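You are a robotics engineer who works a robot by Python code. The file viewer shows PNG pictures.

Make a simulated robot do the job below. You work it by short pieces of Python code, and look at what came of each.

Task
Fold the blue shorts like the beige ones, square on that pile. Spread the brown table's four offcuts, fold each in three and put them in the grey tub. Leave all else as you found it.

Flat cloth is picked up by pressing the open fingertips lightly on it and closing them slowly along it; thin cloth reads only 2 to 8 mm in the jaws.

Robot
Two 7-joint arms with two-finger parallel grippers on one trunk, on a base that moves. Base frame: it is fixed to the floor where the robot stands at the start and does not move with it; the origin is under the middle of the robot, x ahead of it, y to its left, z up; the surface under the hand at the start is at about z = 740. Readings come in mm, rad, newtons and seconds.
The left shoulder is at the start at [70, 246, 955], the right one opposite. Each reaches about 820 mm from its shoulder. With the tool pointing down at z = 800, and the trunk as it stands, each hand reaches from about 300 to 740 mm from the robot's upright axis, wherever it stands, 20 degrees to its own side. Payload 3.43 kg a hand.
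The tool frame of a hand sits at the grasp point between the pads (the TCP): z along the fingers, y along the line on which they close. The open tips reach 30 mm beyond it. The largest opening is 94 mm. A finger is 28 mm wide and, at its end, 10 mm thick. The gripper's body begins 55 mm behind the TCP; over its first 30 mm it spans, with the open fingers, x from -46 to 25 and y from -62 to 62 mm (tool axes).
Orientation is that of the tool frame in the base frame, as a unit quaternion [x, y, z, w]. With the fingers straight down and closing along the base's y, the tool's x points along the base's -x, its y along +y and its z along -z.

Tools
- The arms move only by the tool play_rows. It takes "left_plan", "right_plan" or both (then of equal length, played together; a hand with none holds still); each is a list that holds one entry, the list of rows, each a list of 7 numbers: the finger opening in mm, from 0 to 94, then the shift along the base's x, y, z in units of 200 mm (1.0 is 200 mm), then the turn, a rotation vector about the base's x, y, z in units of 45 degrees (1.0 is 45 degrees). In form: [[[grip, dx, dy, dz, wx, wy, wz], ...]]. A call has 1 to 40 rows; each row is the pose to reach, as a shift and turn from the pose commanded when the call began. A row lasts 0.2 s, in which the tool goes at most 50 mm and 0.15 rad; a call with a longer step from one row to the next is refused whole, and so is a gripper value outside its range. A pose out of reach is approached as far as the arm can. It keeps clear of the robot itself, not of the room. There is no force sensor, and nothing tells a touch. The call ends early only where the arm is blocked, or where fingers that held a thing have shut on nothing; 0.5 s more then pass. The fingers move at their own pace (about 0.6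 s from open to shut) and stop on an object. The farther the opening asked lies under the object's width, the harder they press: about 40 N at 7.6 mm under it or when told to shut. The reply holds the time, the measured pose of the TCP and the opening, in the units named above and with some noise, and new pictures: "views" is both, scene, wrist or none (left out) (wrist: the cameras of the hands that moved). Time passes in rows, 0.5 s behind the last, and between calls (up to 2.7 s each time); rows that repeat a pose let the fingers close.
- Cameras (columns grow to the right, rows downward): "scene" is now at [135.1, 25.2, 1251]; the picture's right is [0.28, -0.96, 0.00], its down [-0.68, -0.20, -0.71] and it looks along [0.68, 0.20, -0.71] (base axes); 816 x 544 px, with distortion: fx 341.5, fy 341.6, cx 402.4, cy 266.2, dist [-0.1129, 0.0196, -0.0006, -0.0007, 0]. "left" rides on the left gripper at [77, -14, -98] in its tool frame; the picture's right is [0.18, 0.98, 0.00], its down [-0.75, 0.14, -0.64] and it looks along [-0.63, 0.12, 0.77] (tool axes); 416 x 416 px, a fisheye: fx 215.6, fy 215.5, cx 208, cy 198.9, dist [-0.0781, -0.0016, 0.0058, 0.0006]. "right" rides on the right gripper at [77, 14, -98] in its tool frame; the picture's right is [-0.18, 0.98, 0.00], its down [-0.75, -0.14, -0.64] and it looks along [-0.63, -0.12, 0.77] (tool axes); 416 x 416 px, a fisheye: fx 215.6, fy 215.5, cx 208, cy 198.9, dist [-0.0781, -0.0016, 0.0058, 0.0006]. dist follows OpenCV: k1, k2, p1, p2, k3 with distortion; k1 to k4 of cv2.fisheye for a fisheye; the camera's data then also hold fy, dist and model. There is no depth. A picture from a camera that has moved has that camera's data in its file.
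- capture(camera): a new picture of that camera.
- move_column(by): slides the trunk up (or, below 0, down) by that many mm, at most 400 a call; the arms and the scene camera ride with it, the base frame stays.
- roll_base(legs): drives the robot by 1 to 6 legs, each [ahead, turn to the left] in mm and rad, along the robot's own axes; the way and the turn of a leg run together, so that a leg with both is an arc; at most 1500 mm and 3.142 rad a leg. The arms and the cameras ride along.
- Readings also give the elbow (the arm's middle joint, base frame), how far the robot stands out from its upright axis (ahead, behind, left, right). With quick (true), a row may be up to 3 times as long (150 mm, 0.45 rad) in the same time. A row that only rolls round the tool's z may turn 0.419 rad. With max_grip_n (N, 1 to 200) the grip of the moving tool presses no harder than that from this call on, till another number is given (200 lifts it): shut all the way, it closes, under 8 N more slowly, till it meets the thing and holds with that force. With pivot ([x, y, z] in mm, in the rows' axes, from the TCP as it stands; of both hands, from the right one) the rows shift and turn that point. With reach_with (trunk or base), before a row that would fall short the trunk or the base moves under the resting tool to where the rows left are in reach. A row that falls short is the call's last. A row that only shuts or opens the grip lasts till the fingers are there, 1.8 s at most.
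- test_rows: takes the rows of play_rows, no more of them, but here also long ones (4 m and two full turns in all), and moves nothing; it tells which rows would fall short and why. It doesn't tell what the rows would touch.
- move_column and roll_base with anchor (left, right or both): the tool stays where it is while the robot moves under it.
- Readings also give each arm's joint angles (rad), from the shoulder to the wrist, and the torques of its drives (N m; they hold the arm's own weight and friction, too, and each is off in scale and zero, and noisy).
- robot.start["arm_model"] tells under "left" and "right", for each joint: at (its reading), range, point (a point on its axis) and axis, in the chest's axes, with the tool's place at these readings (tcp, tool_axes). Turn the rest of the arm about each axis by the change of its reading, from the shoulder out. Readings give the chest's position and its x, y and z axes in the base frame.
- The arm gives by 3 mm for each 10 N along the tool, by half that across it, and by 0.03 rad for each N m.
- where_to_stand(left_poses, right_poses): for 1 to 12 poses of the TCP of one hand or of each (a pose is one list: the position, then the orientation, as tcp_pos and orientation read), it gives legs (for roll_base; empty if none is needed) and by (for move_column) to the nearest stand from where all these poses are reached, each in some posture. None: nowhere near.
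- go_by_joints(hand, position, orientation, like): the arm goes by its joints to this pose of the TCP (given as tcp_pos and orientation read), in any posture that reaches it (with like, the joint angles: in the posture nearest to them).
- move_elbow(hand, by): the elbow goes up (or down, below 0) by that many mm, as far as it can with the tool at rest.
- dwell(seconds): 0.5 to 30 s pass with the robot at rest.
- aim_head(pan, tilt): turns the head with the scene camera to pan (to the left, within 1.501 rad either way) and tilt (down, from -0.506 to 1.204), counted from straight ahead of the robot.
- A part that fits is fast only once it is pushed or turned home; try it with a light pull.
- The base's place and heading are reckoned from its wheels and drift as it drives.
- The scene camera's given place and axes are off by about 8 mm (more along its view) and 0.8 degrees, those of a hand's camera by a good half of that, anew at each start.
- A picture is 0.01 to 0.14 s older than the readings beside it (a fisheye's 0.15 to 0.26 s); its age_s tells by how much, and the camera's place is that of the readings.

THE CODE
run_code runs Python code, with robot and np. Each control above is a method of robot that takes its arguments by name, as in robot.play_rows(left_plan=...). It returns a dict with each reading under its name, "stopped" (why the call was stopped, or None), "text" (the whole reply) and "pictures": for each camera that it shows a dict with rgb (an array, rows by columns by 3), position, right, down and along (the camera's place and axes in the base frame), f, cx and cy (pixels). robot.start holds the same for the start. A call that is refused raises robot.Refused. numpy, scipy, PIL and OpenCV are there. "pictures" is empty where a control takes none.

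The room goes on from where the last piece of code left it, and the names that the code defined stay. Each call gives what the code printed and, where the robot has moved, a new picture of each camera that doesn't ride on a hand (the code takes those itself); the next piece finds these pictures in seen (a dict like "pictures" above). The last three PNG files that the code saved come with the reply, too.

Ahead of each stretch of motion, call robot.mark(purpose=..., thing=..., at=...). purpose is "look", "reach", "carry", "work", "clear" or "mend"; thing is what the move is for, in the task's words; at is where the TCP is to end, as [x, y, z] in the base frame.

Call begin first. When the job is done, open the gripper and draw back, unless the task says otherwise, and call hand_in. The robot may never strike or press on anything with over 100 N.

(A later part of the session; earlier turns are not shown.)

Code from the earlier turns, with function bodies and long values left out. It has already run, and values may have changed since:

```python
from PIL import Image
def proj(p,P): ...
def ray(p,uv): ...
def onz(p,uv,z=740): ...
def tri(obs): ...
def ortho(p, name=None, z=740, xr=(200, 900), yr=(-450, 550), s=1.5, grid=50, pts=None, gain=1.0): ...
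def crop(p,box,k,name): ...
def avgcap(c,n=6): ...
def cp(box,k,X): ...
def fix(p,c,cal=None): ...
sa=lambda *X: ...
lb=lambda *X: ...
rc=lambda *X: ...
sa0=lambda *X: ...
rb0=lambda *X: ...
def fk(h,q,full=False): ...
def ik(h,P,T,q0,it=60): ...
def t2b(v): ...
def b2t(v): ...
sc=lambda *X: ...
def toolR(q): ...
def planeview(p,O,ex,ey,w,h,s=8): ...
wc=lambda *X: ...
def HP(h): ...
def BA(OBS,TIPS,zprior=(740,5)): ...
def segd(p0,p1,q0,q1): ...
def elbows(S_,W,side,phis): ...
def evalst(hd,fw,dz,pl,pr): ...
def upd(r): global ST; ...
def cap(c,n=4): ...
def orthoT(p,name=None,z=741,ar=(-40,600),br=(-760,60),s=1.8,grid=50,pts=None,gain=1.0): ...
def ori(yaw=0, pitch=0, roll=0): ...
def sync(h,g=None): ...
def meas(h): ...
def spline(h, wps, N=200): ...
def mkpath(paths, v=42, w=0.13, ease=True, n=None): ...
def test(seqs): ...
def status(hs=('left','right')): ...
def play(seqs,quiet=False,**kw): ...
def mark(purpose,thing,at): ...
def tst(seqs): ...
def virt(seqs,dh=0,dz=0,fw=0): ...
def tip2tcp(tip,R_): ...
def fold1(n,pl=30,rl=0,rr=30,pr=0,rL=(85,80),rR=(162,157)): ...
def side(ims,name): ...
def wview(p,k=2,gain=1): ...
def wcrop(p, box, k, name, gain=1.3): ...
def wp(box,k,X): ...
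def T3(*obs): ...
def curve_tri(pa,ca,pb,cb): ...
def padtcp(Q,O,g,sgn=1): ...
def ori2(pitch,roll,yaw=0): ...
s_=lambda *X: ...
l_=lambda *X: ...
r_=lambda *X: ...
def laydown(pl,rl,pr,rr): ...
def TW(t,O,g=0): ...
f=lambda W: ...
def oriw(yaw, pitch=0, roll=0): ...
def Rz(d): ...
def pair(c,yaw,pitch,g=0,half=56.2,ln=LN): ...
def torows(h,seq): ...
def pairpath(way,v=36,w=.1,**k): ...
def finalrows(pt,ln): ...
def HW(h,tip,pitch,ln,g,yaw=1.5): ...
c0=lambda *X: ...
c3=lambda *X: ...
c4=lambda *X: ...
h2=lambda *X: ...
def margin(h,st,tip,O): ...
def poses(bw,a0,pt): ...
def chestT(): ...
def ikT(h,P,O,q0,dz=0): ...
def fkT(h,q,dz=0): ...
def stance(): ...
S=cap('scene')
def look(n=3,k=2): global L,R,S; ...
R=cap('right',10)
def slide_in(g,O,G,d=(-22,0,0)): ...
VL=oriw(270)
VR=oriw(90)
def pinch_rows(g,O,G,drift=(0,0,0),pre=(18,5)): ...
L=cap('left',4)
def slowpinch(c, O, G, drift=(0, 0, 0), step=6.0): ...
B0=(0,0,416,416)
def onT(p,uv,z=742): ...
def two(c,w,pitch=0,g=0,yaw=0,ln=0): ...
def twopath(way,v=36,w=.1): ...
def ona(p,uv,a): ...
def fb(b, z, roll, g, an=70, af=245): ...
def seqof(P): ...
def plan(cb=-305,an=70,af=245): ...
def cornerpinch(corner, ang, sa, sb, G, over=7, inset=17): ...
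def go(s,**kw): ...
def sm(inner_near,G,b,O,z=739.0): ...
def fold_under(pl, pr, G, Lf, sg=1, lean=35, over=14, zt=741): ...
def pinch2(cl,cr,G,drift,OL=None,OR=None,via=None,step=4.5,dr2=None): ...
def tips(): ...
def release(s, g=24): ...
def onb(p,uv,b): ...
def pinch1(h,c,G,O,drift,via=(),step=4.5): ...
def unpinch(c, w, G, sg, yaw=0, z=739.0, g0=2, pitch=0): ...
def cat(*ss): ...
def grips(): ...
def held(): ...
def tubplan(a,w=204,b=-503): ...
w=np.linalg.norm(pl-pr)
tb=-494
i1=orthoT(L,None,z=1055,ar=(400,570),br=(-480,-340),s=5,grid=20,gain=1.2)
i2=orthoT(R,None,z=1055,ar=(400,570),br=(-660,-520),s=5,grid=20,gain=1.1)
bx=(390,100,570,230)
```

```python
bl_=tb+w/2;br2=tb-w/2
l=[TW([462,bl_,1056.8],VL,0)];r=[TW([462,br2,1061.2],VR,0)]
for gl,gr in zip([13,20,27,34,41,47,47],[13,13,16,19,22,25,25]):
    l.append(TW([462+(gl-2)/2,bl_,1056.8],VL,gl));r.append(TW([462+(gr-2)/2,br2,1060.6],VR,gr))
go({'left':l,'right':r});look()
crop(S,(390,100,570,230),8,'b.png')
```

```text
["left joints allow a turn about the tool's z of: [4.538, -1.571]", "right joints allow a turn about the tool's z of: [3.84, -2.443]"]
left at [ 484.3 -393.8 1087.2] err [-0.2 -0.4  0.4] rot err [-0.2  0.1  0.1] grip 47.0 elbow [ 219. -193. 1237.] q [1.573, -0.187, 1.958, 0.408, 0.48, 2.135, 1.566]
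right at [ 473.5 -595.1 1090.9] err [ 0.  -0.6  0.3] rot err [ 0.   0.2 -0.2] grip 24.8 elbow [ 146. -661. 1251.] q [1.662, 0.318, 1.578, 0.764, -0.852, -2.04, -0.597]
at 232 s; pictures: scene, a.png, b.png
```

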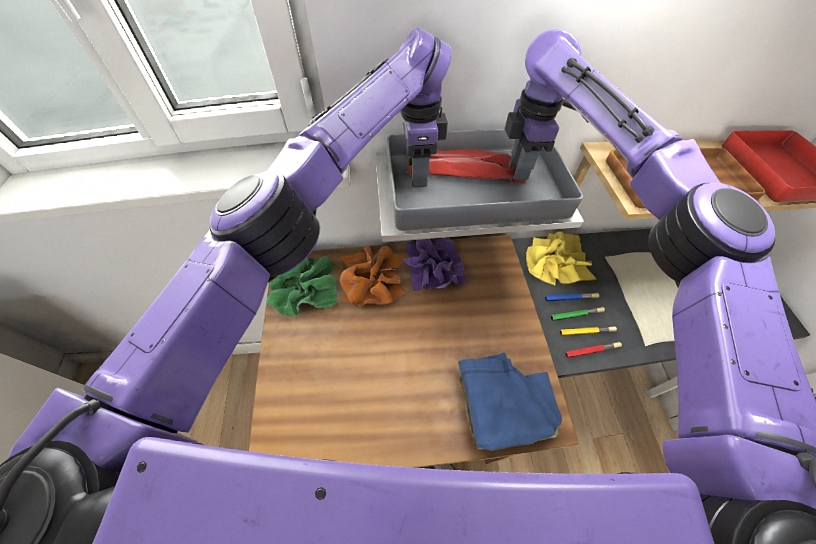

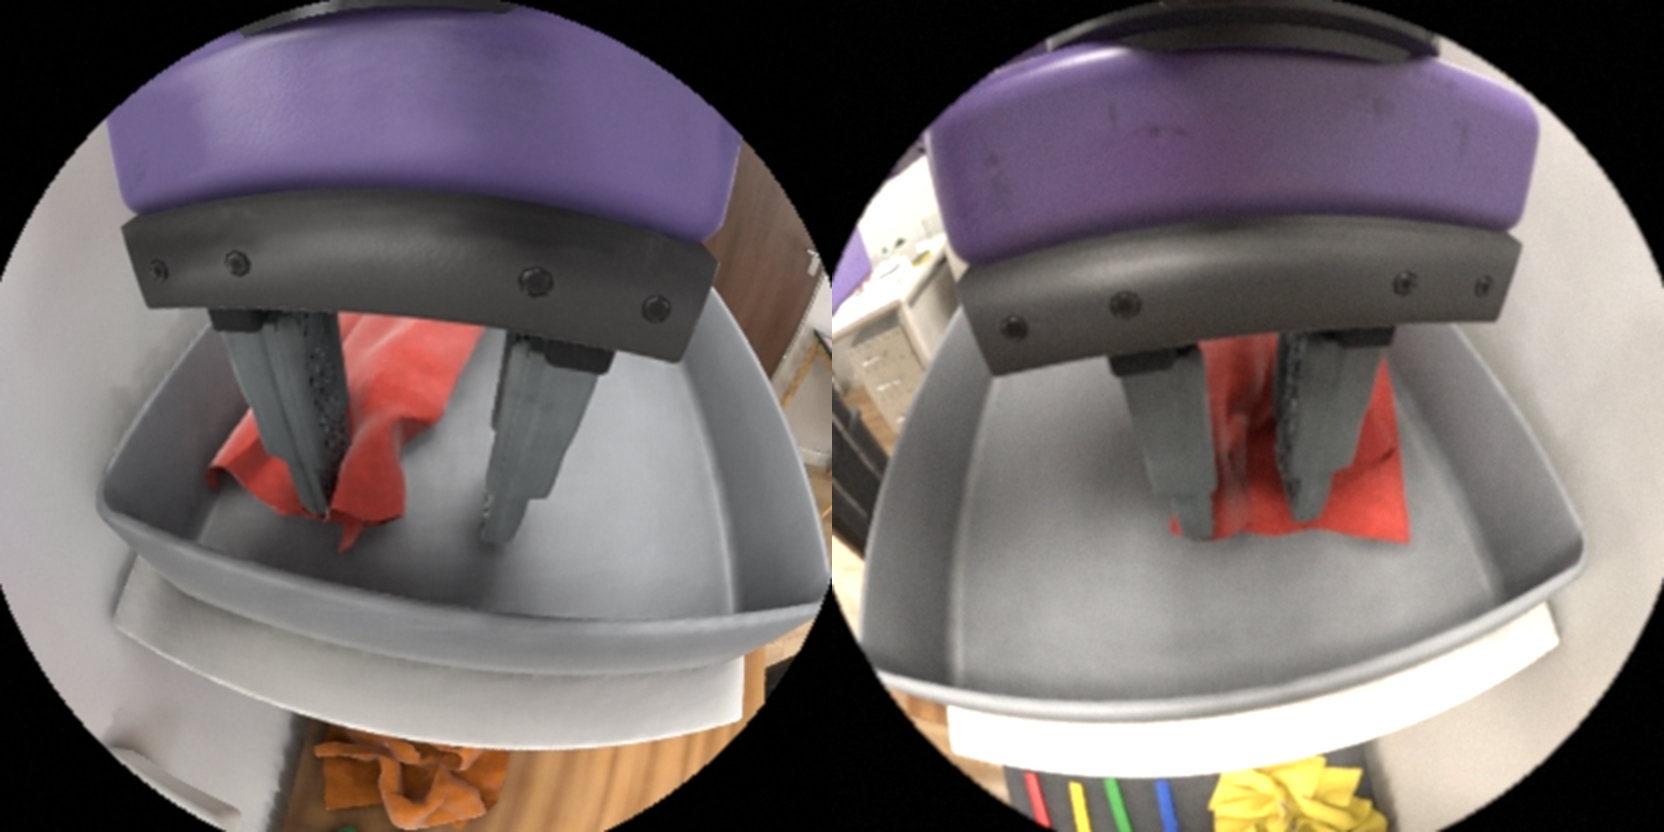

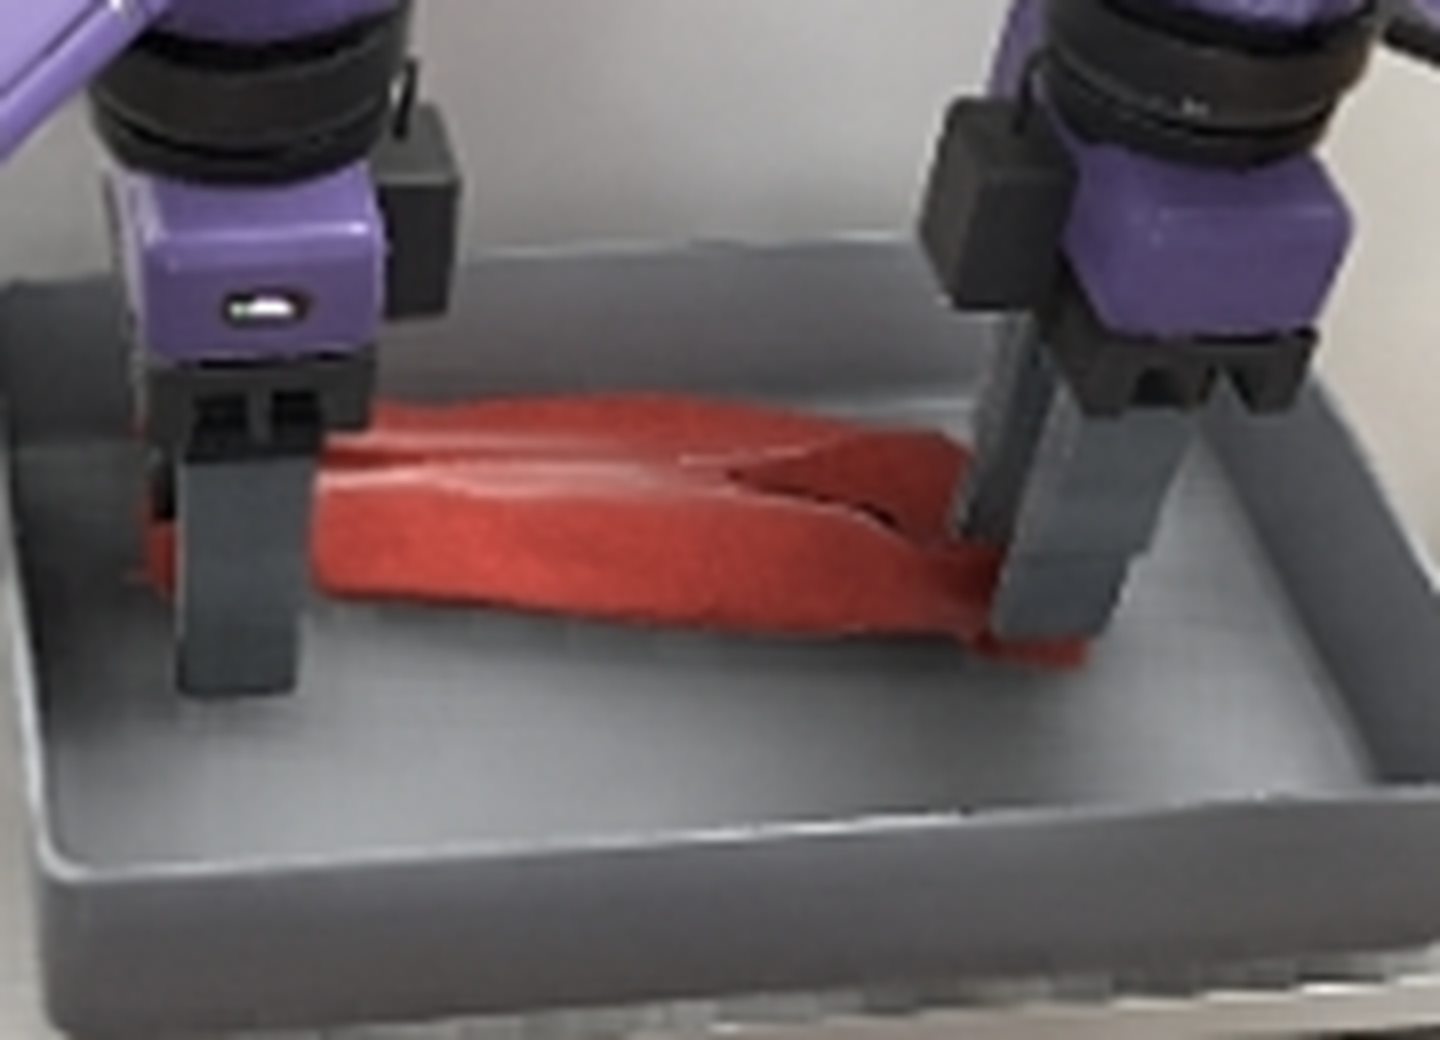

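```python
mark('mend','red offcut',[497,-396,1120])
s=mkpath({'left':[TW([484,bl_,1075],oriw(270,1),44),TW([492,bl_+2,1098],oriw(270,6),30)],'right':[TW([473,br2,1078],oriw(90,1),26),TW([478,br2-2,1104],oriw(90,6),34)]},v=25)
go(s);look(5)
i1=orthoT(L,None,z=1060,ar=(420,580),br=(-520,-340),s=5,grid=20,gain=1.3)
i2=orthoT(R,None,z=1060,ar=(420,580),br=(-660,-480),s=5,grid=20,gain=1.15);side([i1,i2],'c.png')
crop(S,(390,100,570,230),8,'b.png')
```

```text
["left joints allow a turn about the tool's z of: [4.712, -1.571]", "right joints allow a turn about the tool's z of: [4.189, -2.618]"]
left at [ 489.5 -391.2 1127.7] err [ 0.6  0.3 -0.1] rot err [-0.1 -0.   0.1] grip 30.0 elbow [ 229. -168. 1246.] q [1.607, -0.094, 1.946, 0.609, 0.452, 2.159, 1.642]
right at [ 475.6 -596.8 1133.8] err [ 0.8 -0.3 -0. ] rot err [ 0.1 -0.  -0.1] grip 34.4 elbow [ 135. -682. 1265.] q [1.712, 0.398, 1.632, 0.901, -0.906, -2.014, -0.555]
at 233 s; pictures: scene, a.png, c.png, b.png
```

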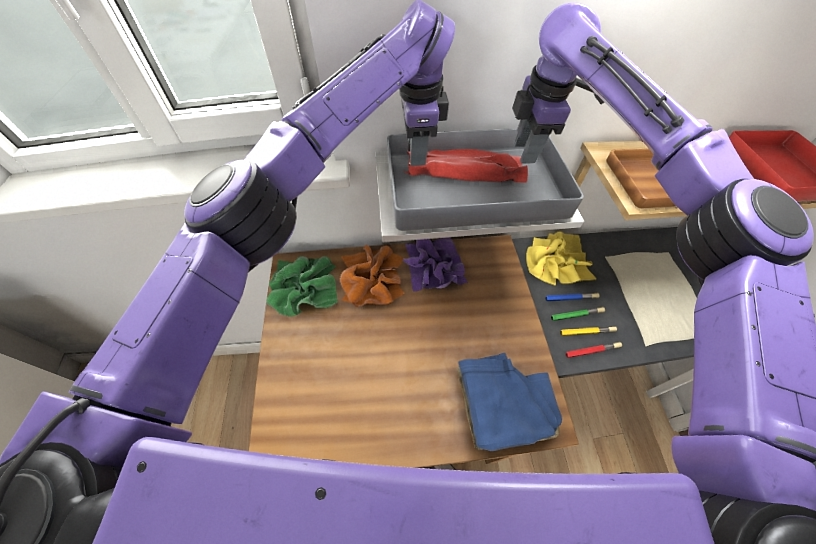

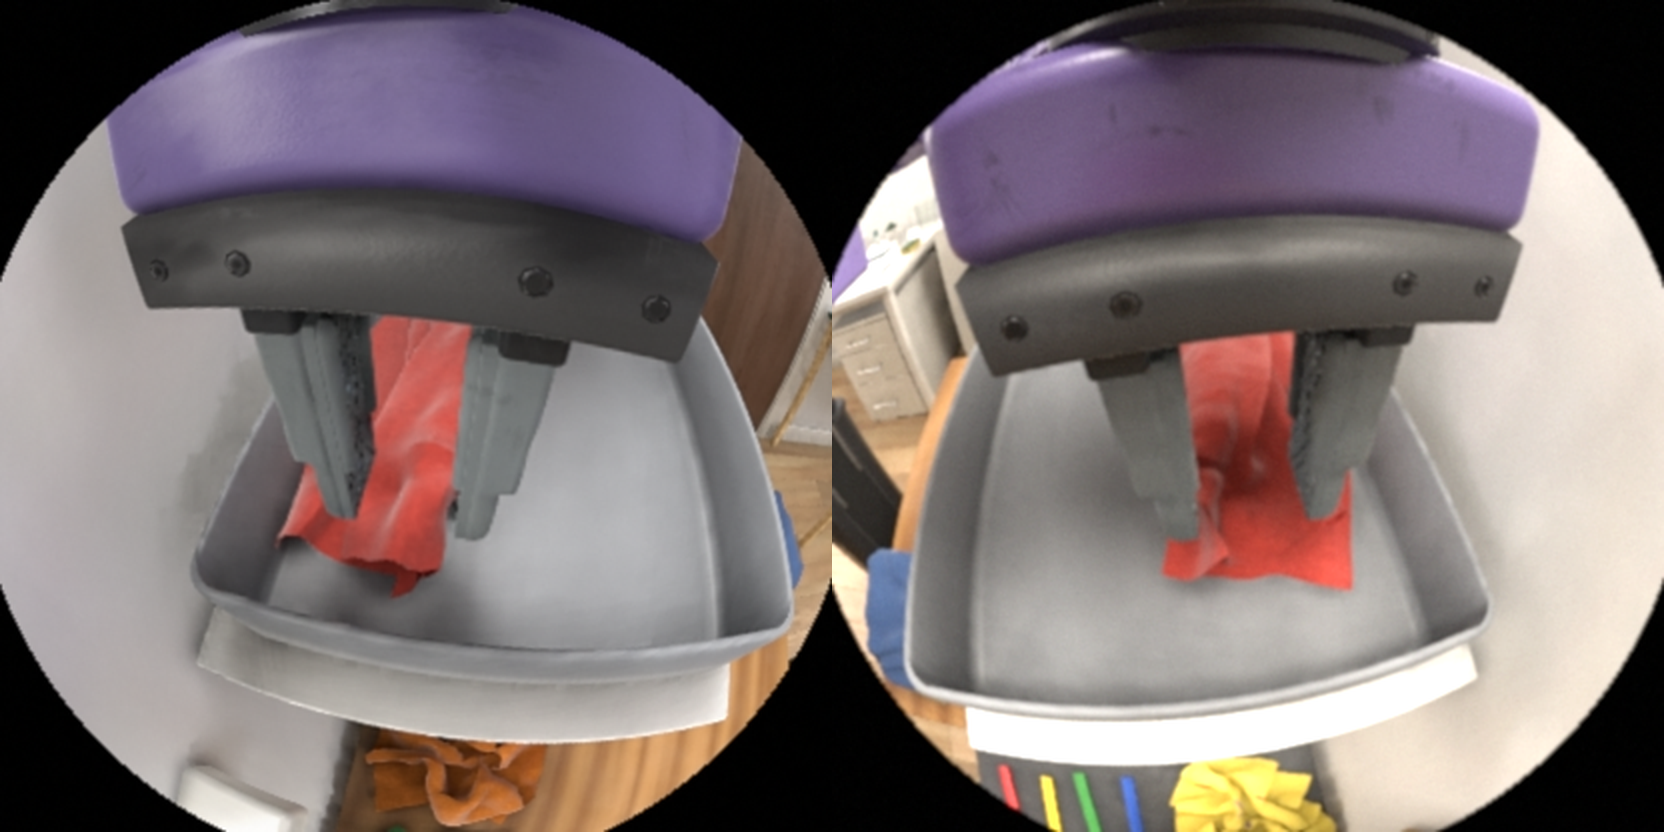

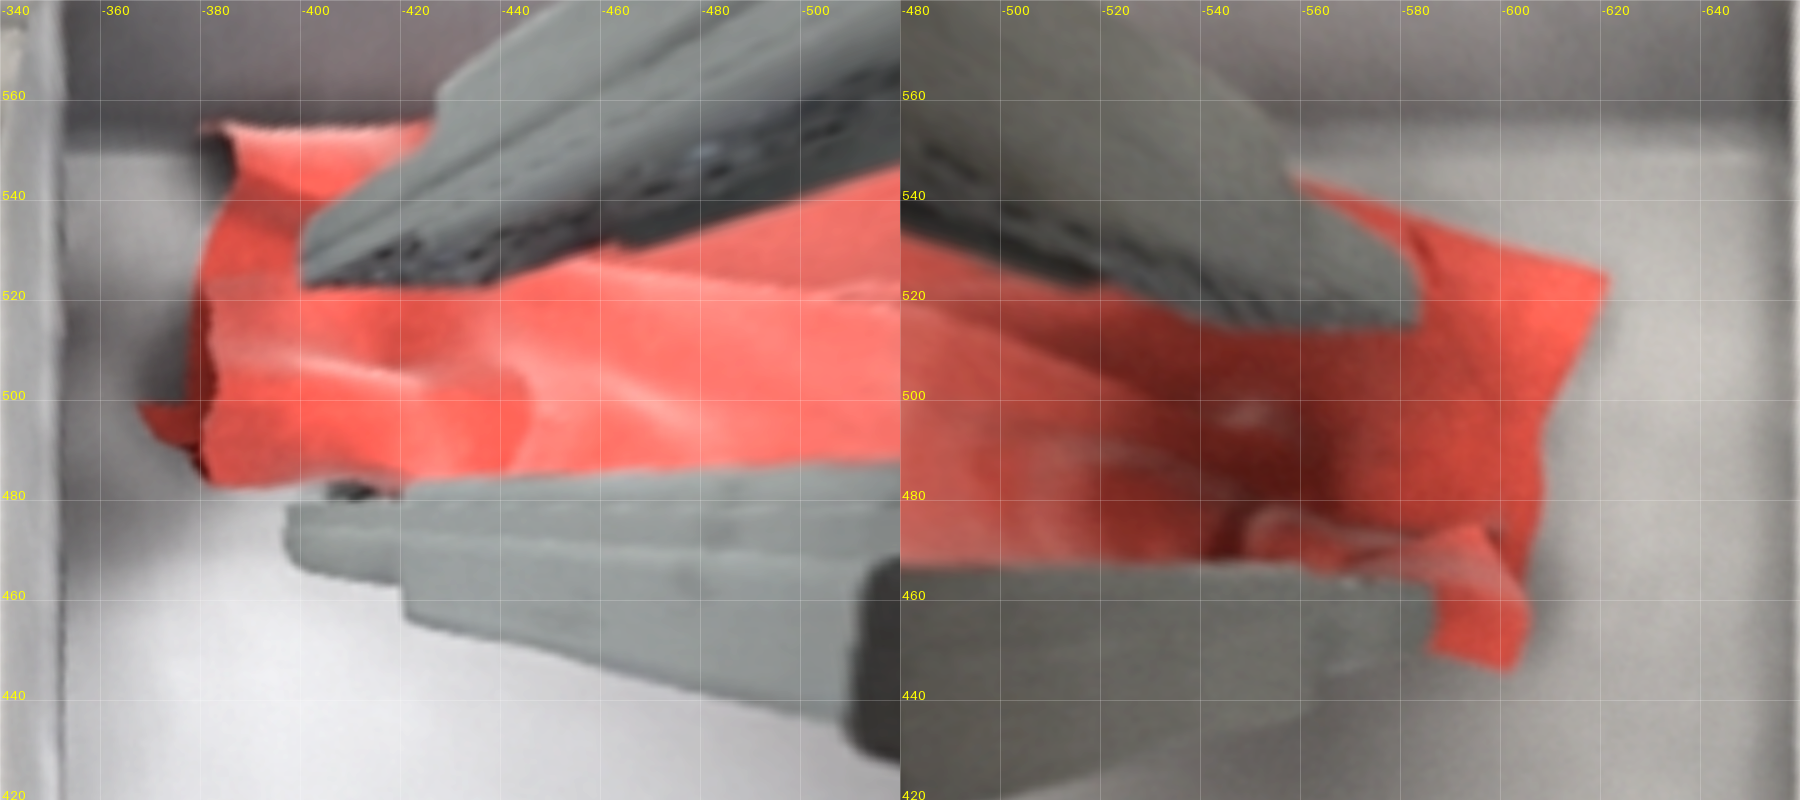

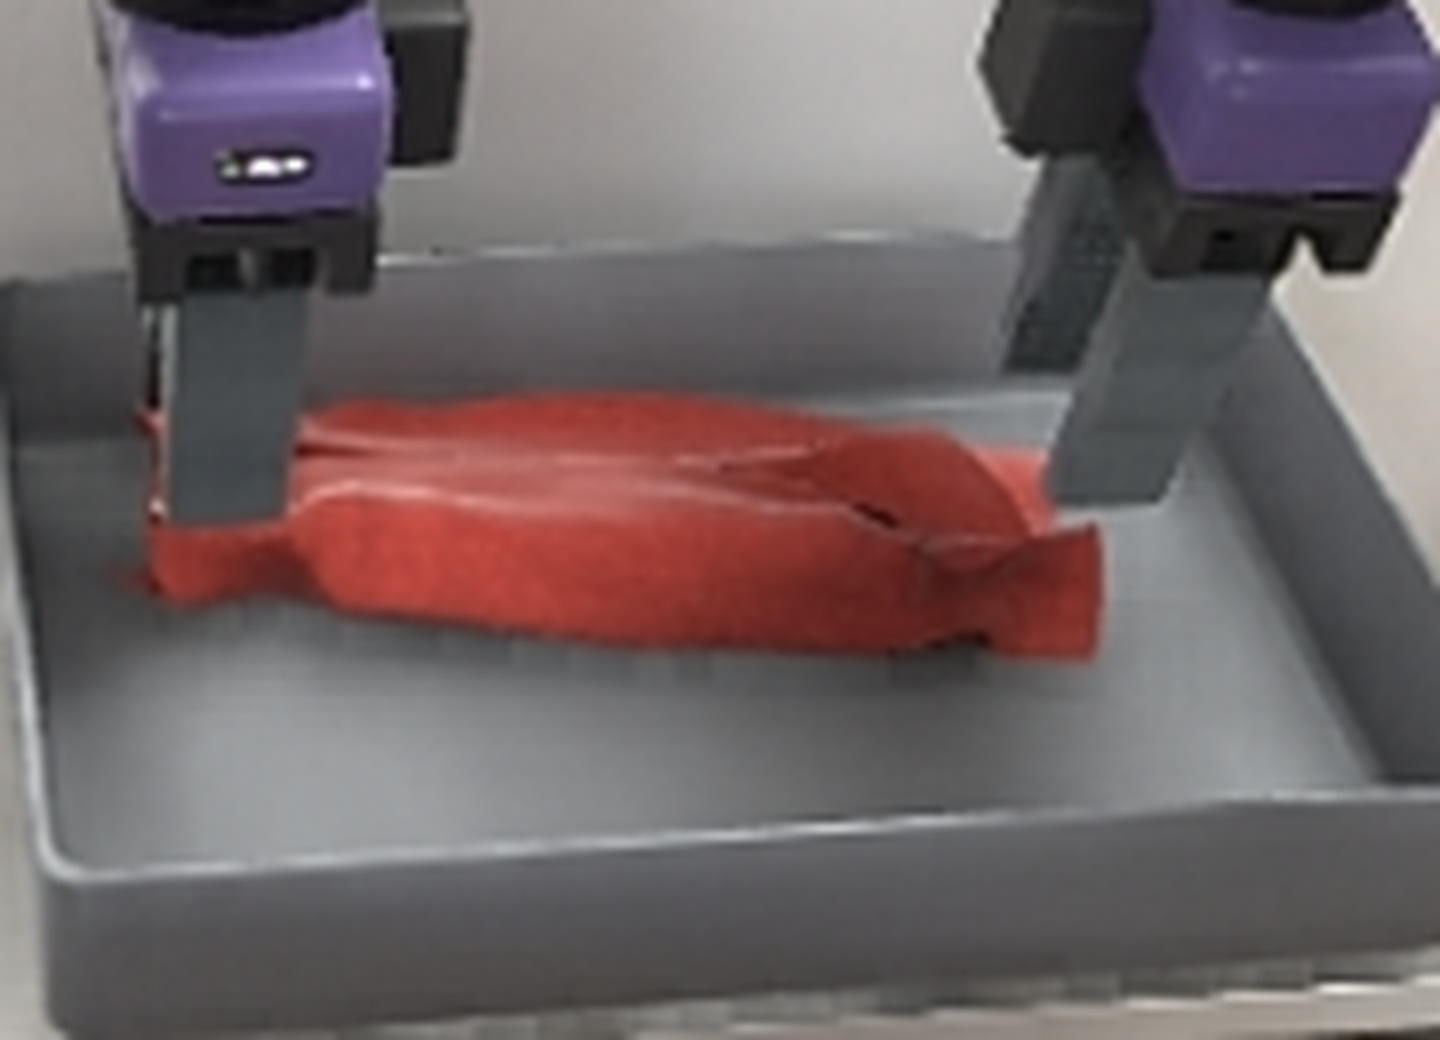

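```python
mark('mend','red offcut',[400,-396,1086])
O6L=oriw(270,6);O6R=oriw(90,3)
s=mkpath({'left':[TW([502,-397,1078],O6L,18),TW([502,-397,1060],O6L,18)],'right':[TW([472,-589,1080],O6R,20),TW([471,-589,1060],O6R,20)]},v=18)
s['left']+=[TW([502,-397,1056.5],O6L,18)];s['right']+=[TW([471,-589,1056.5],O6R,20)]
go(s);look()
```

```text
["left joints allow a turn about the tool's z of: [4.712, -1.396]", "right joints allow a turn about the tool's z of: [4.189, -2.618]"]
left at [ 498.  -396.9 1088.2] err [-0.9  0.1  1.9] rot err [-0.2  0.   0.1] grip 15.5 elbow [ 223. -185. 1232.] q [1.555, -0.159, 1.96, 0.487, 0.459, 2.04, 1.653]
right at [ 468.6 -589.3 1087.7] err [-0.8 -0.3  1.2] rot err [-0.  -0.1 -0.1] grip 18.5 elbow [ 138. -681. 1249.] q [1.656, 0.393, 1.581, 0.92, -0.915, -1.957, -0.562]
at 236 s; pictures: scene, a.png
```

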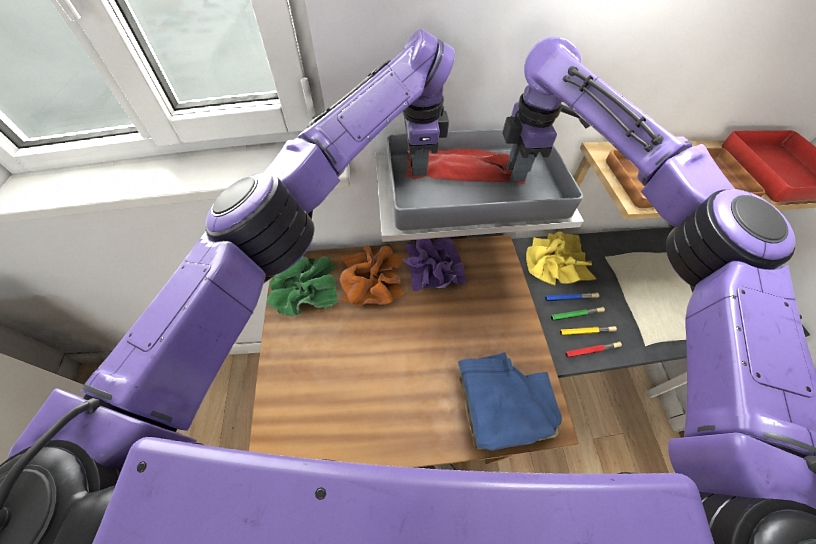

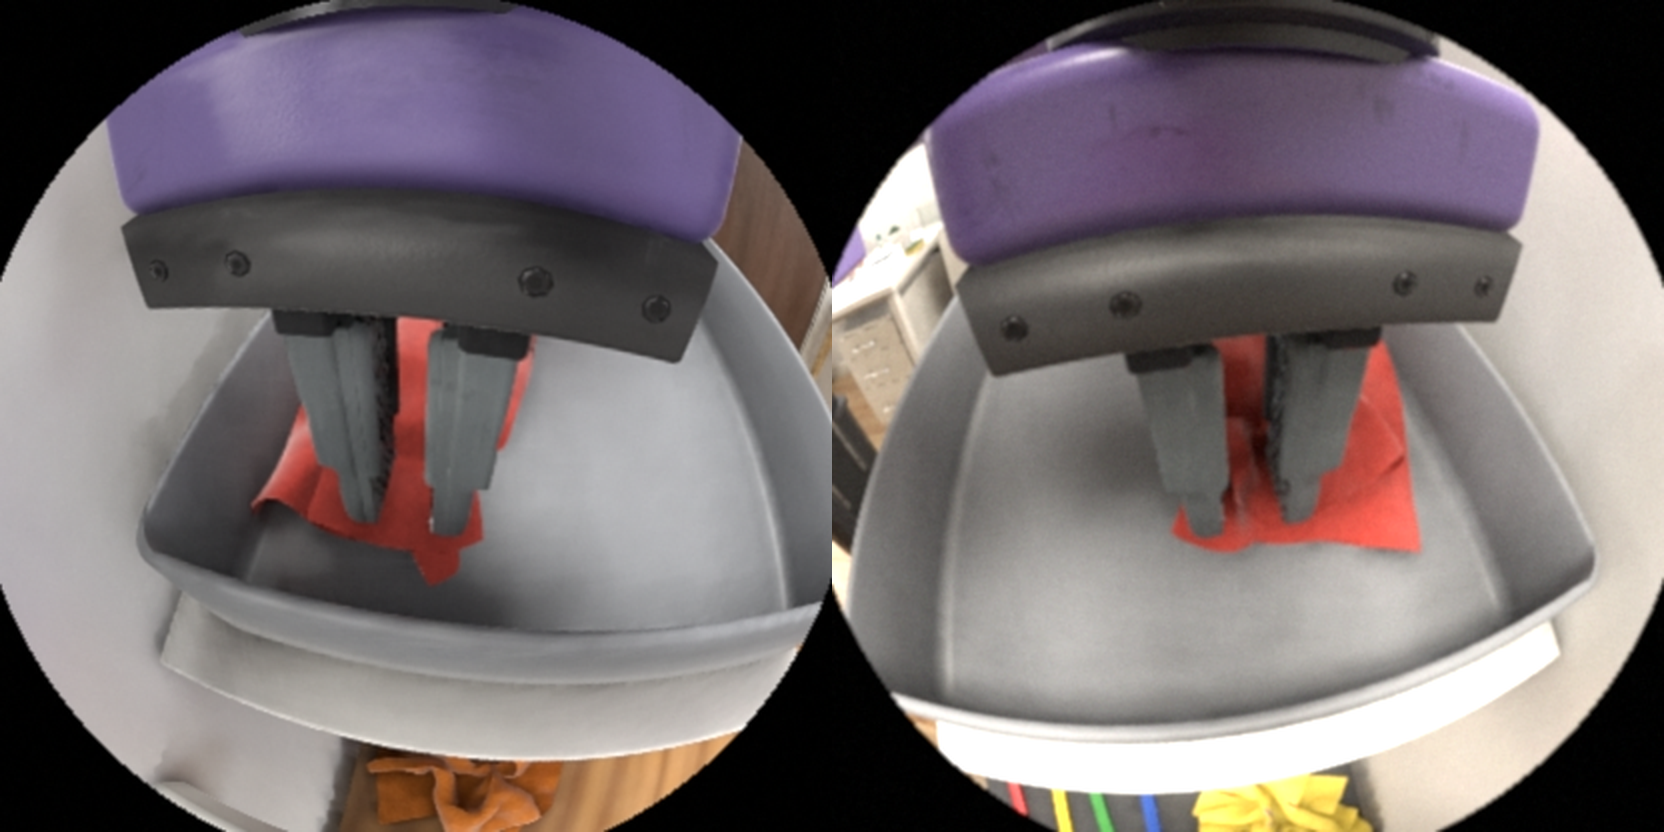

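```python
status(); print(tips(), grips())
look(1)
```

```text
left at [ 498.  -396.9 1088.2] err [-0.9  0.1  1.9] rot err [-0.2  0.   0.1] grip 15.5 elbow [ 223. -185. 1232.] q [1.555, -0.159, 1.96, 0.487, 0.459, 2.04, 1.653]
right at [ 468.6 -589.3 1087.7] err [-0.8 -0.3  1.2] rot err [-0.  -0.1 -0.1] grip 18.5 elbow [ 138. -681. 1249.] q [1.656, 0.393, 1.581, 0.92, -0.915, -1.957, -0.562]
[array([ 502. , -397. , 1056.5]), array([ 471. , -589. , 1056.5])] [15.5, 18.5]
at 236 s; pictures: a.png
```

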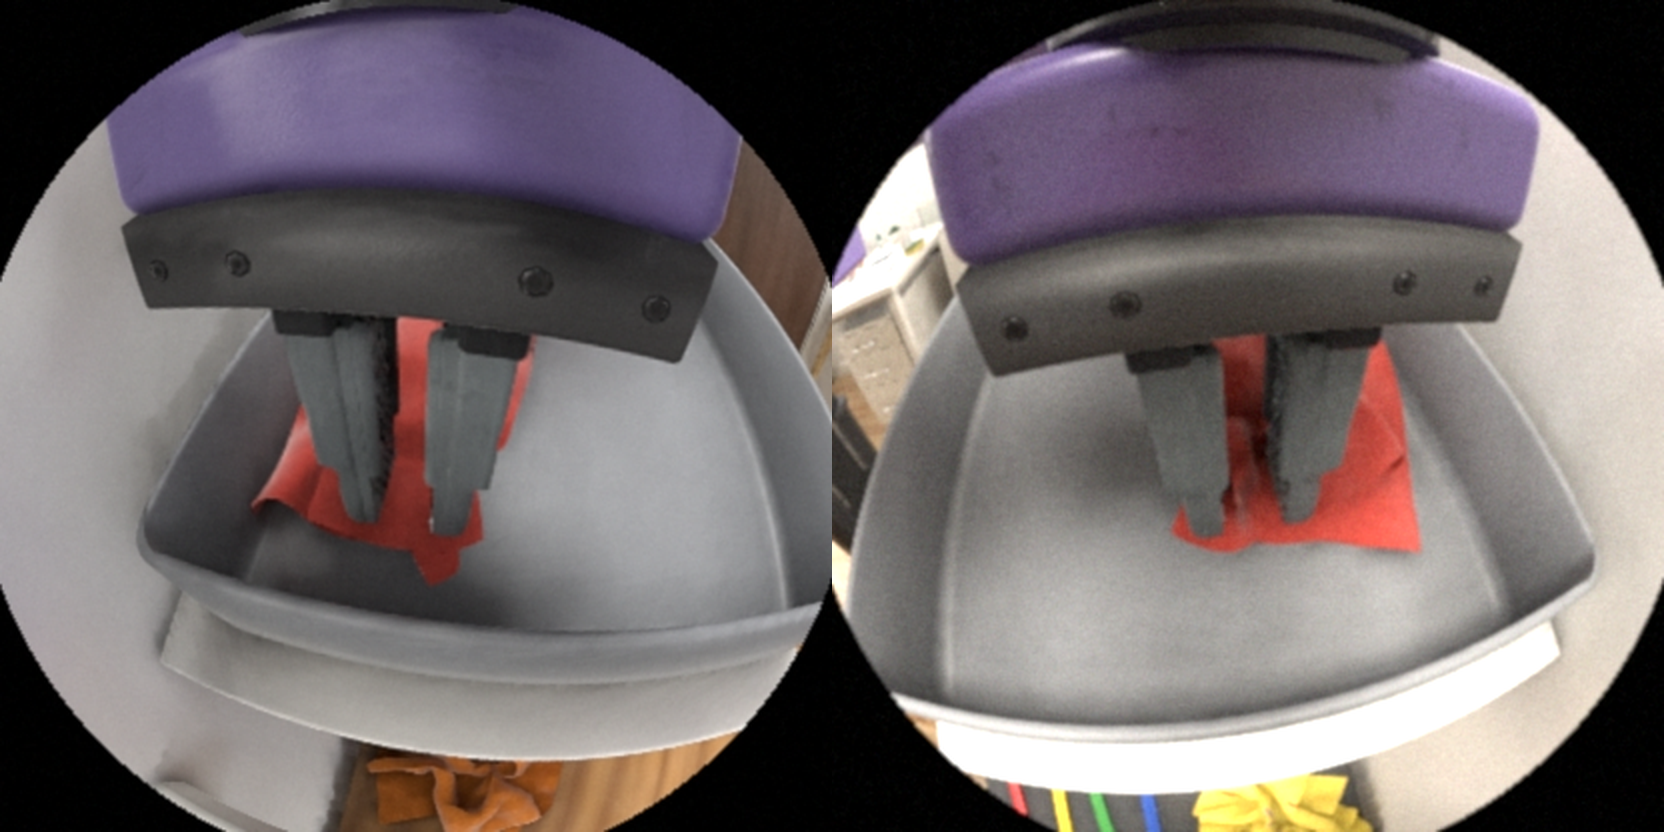

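```python
look(3)
Image.fromarray(S['rgb']).resize((1632,1088),Image.BICUBIC).save('s.png')
side([orthoT(L,None,1057,(340,580),(-560,-320),3,25),orthoT(R,None,1057,(340,580),(-690,-450),3,25)],'o.png')
```

```text
at 236 s; pictures: a.png, s.png, o.png
```

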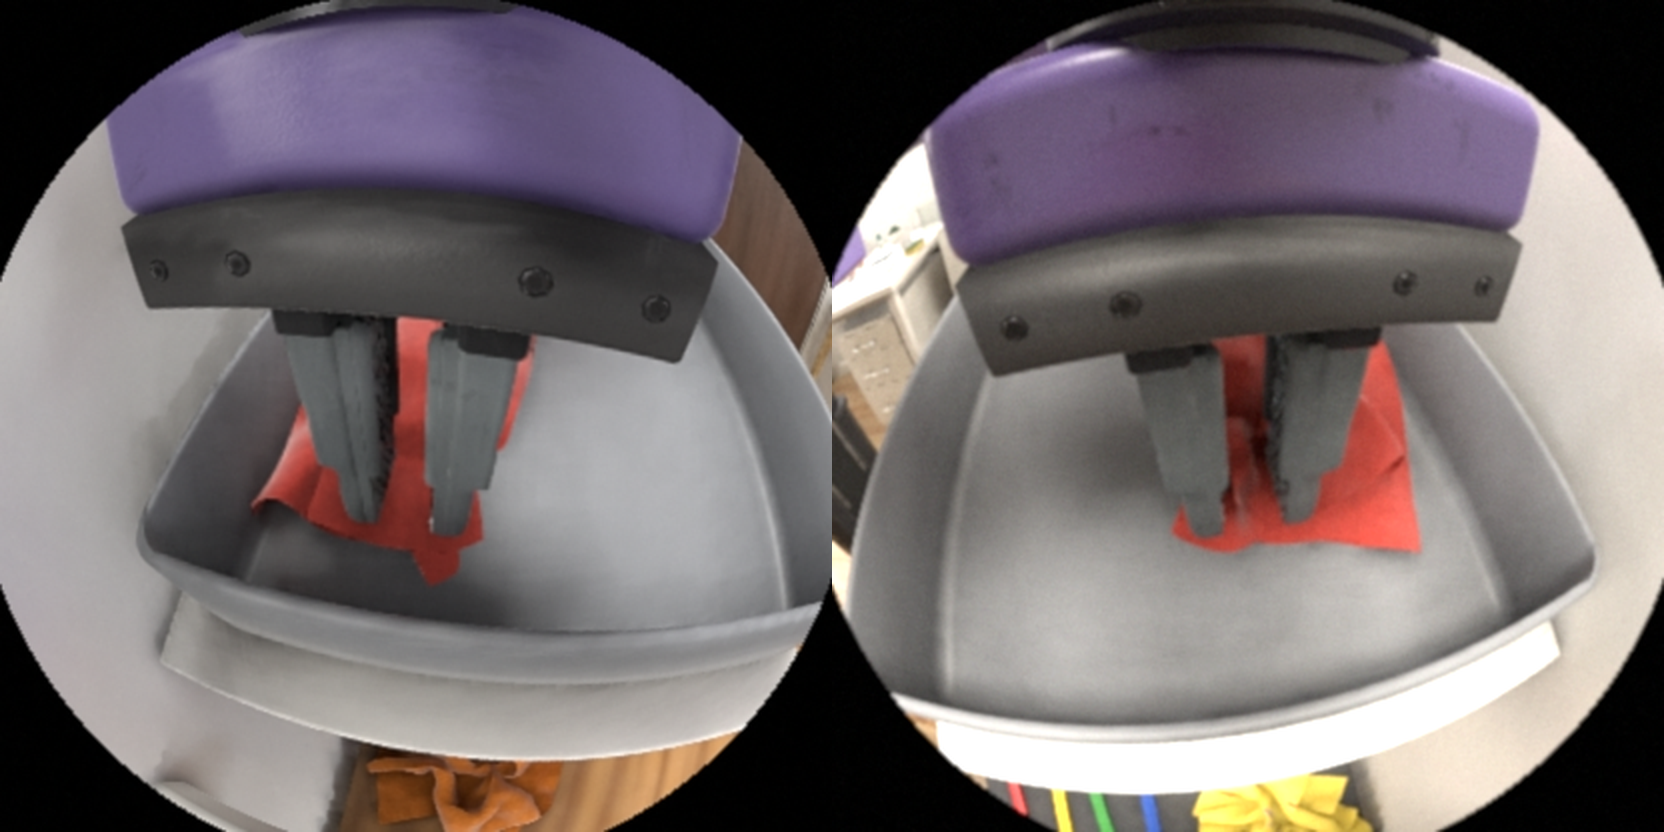

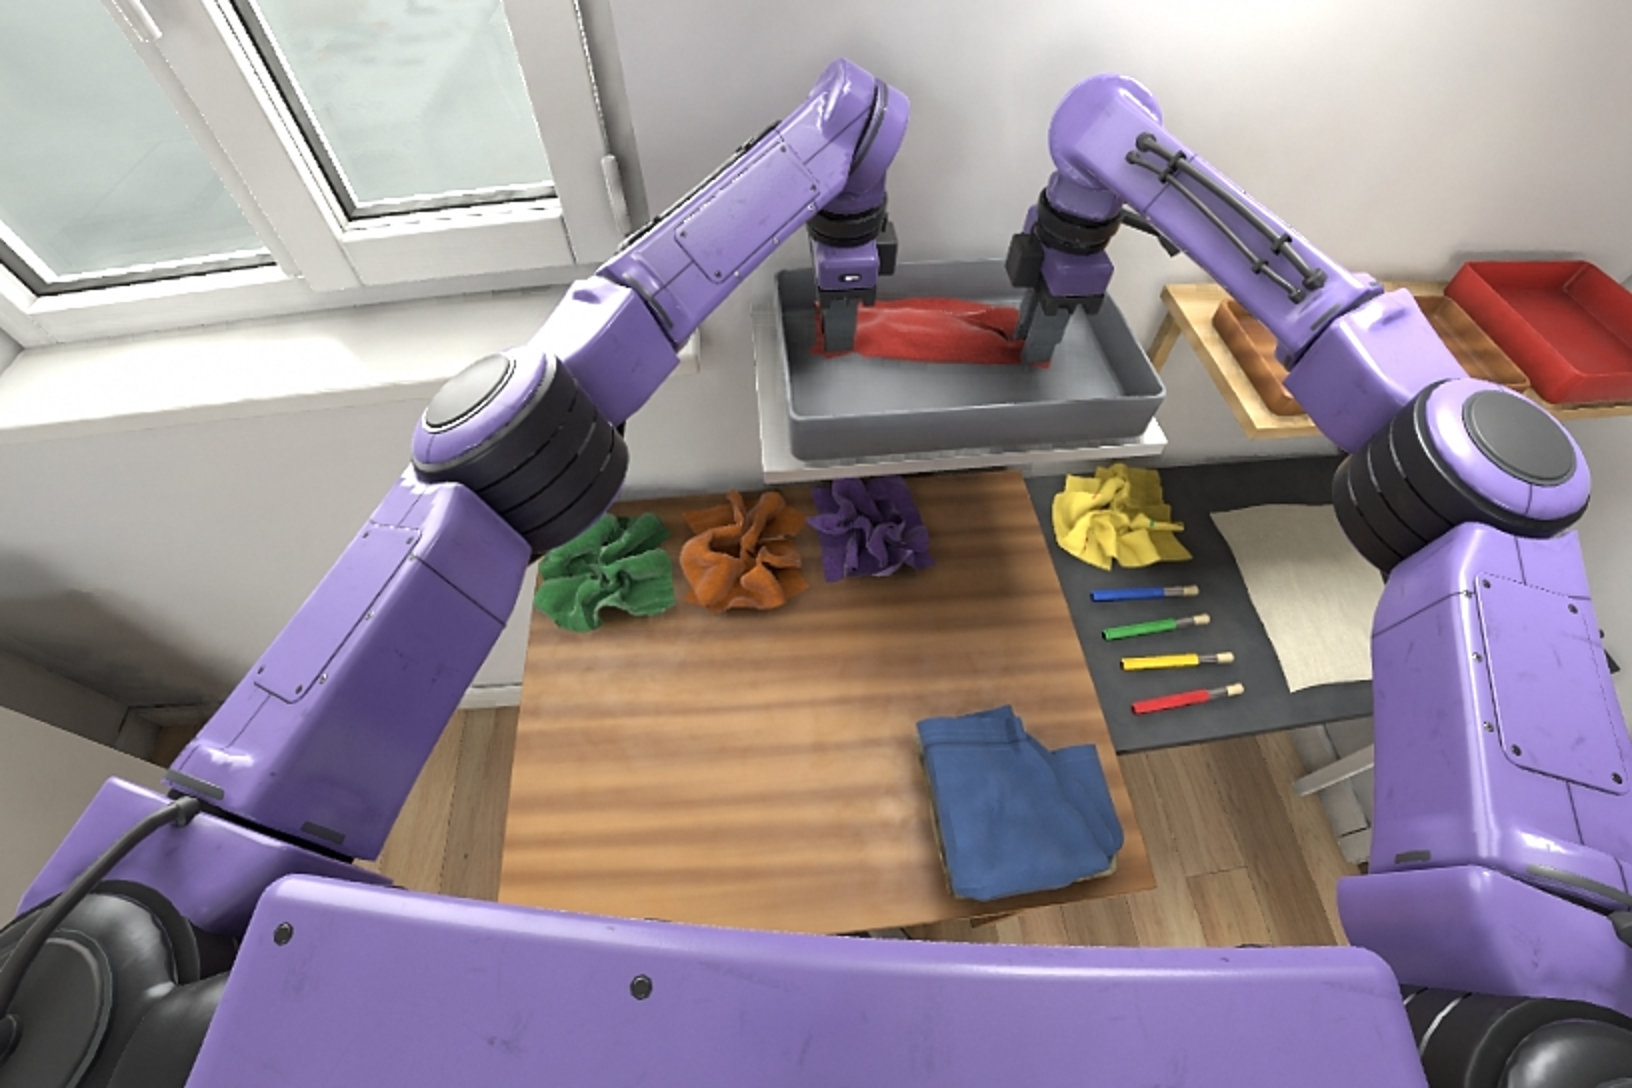

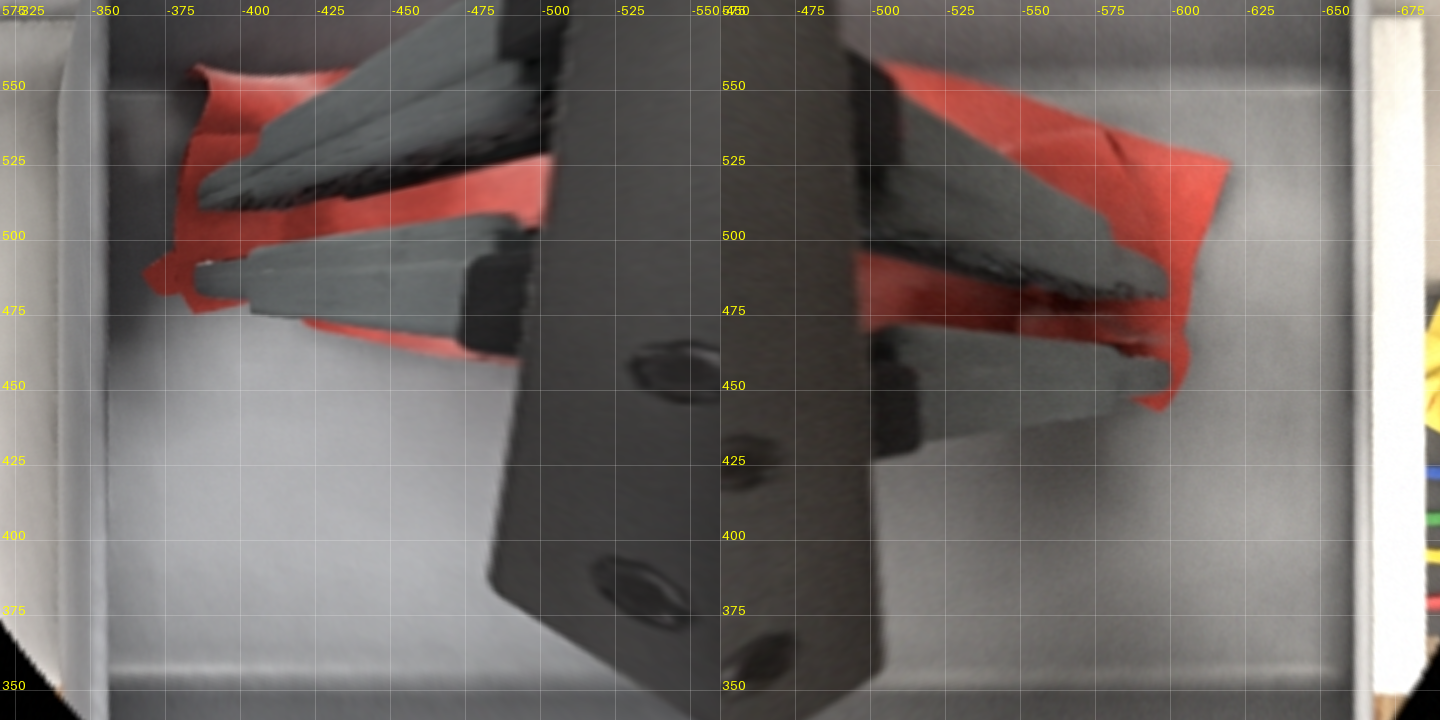

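```python
mark('work','red offcut',(402,-397,1087))
OL1=oriw(270,1.5);OR1=oriw(90,1.5)
s=mkpath({'left':[TW(np.array([402,-392,1056.6]),OL1,15.5)],'right':[TW(np.array([404,-588,1056.3]),OR1,18.5)]},v=16)
go(s)
look(3)
crop(S,(370,110,600,250),6,'s.png')
side([orthoT(L,None,1057,(340,580),(-560,-320),3,25),orthoT(R,None,1057,(340,580),(-690,-450),3,25)],'o.png')
```

```text
["left joints allow a turn about the tool's z of: [5.061, -1.571]", "right joints allow a turn about the tool's z of: [4.538, -3.142]"]
left at [ 401.  -392.2 1087.4] err [-0.2 -0.2  0.8] rot err [ 0.  -0.5  0.1] grip 15.5 elbow [ 243. -105. 1193.] q [1.424, 0.126, 1.951, 1.203, 0.408, 2.323, 1.878]
right at [ 402.5 -588.1 1087.3] err [-0.7 -0.1  1. ] rot err [-0.  -0.2 -0.2] grip 18.1 elbow [  99. -741. 1251.] q [1.679, 0.637, 1.56, 1.354, -0.864, -1.976, -0.36]
at 238 s; pictures: scene, a.png, s.png, o.png
```

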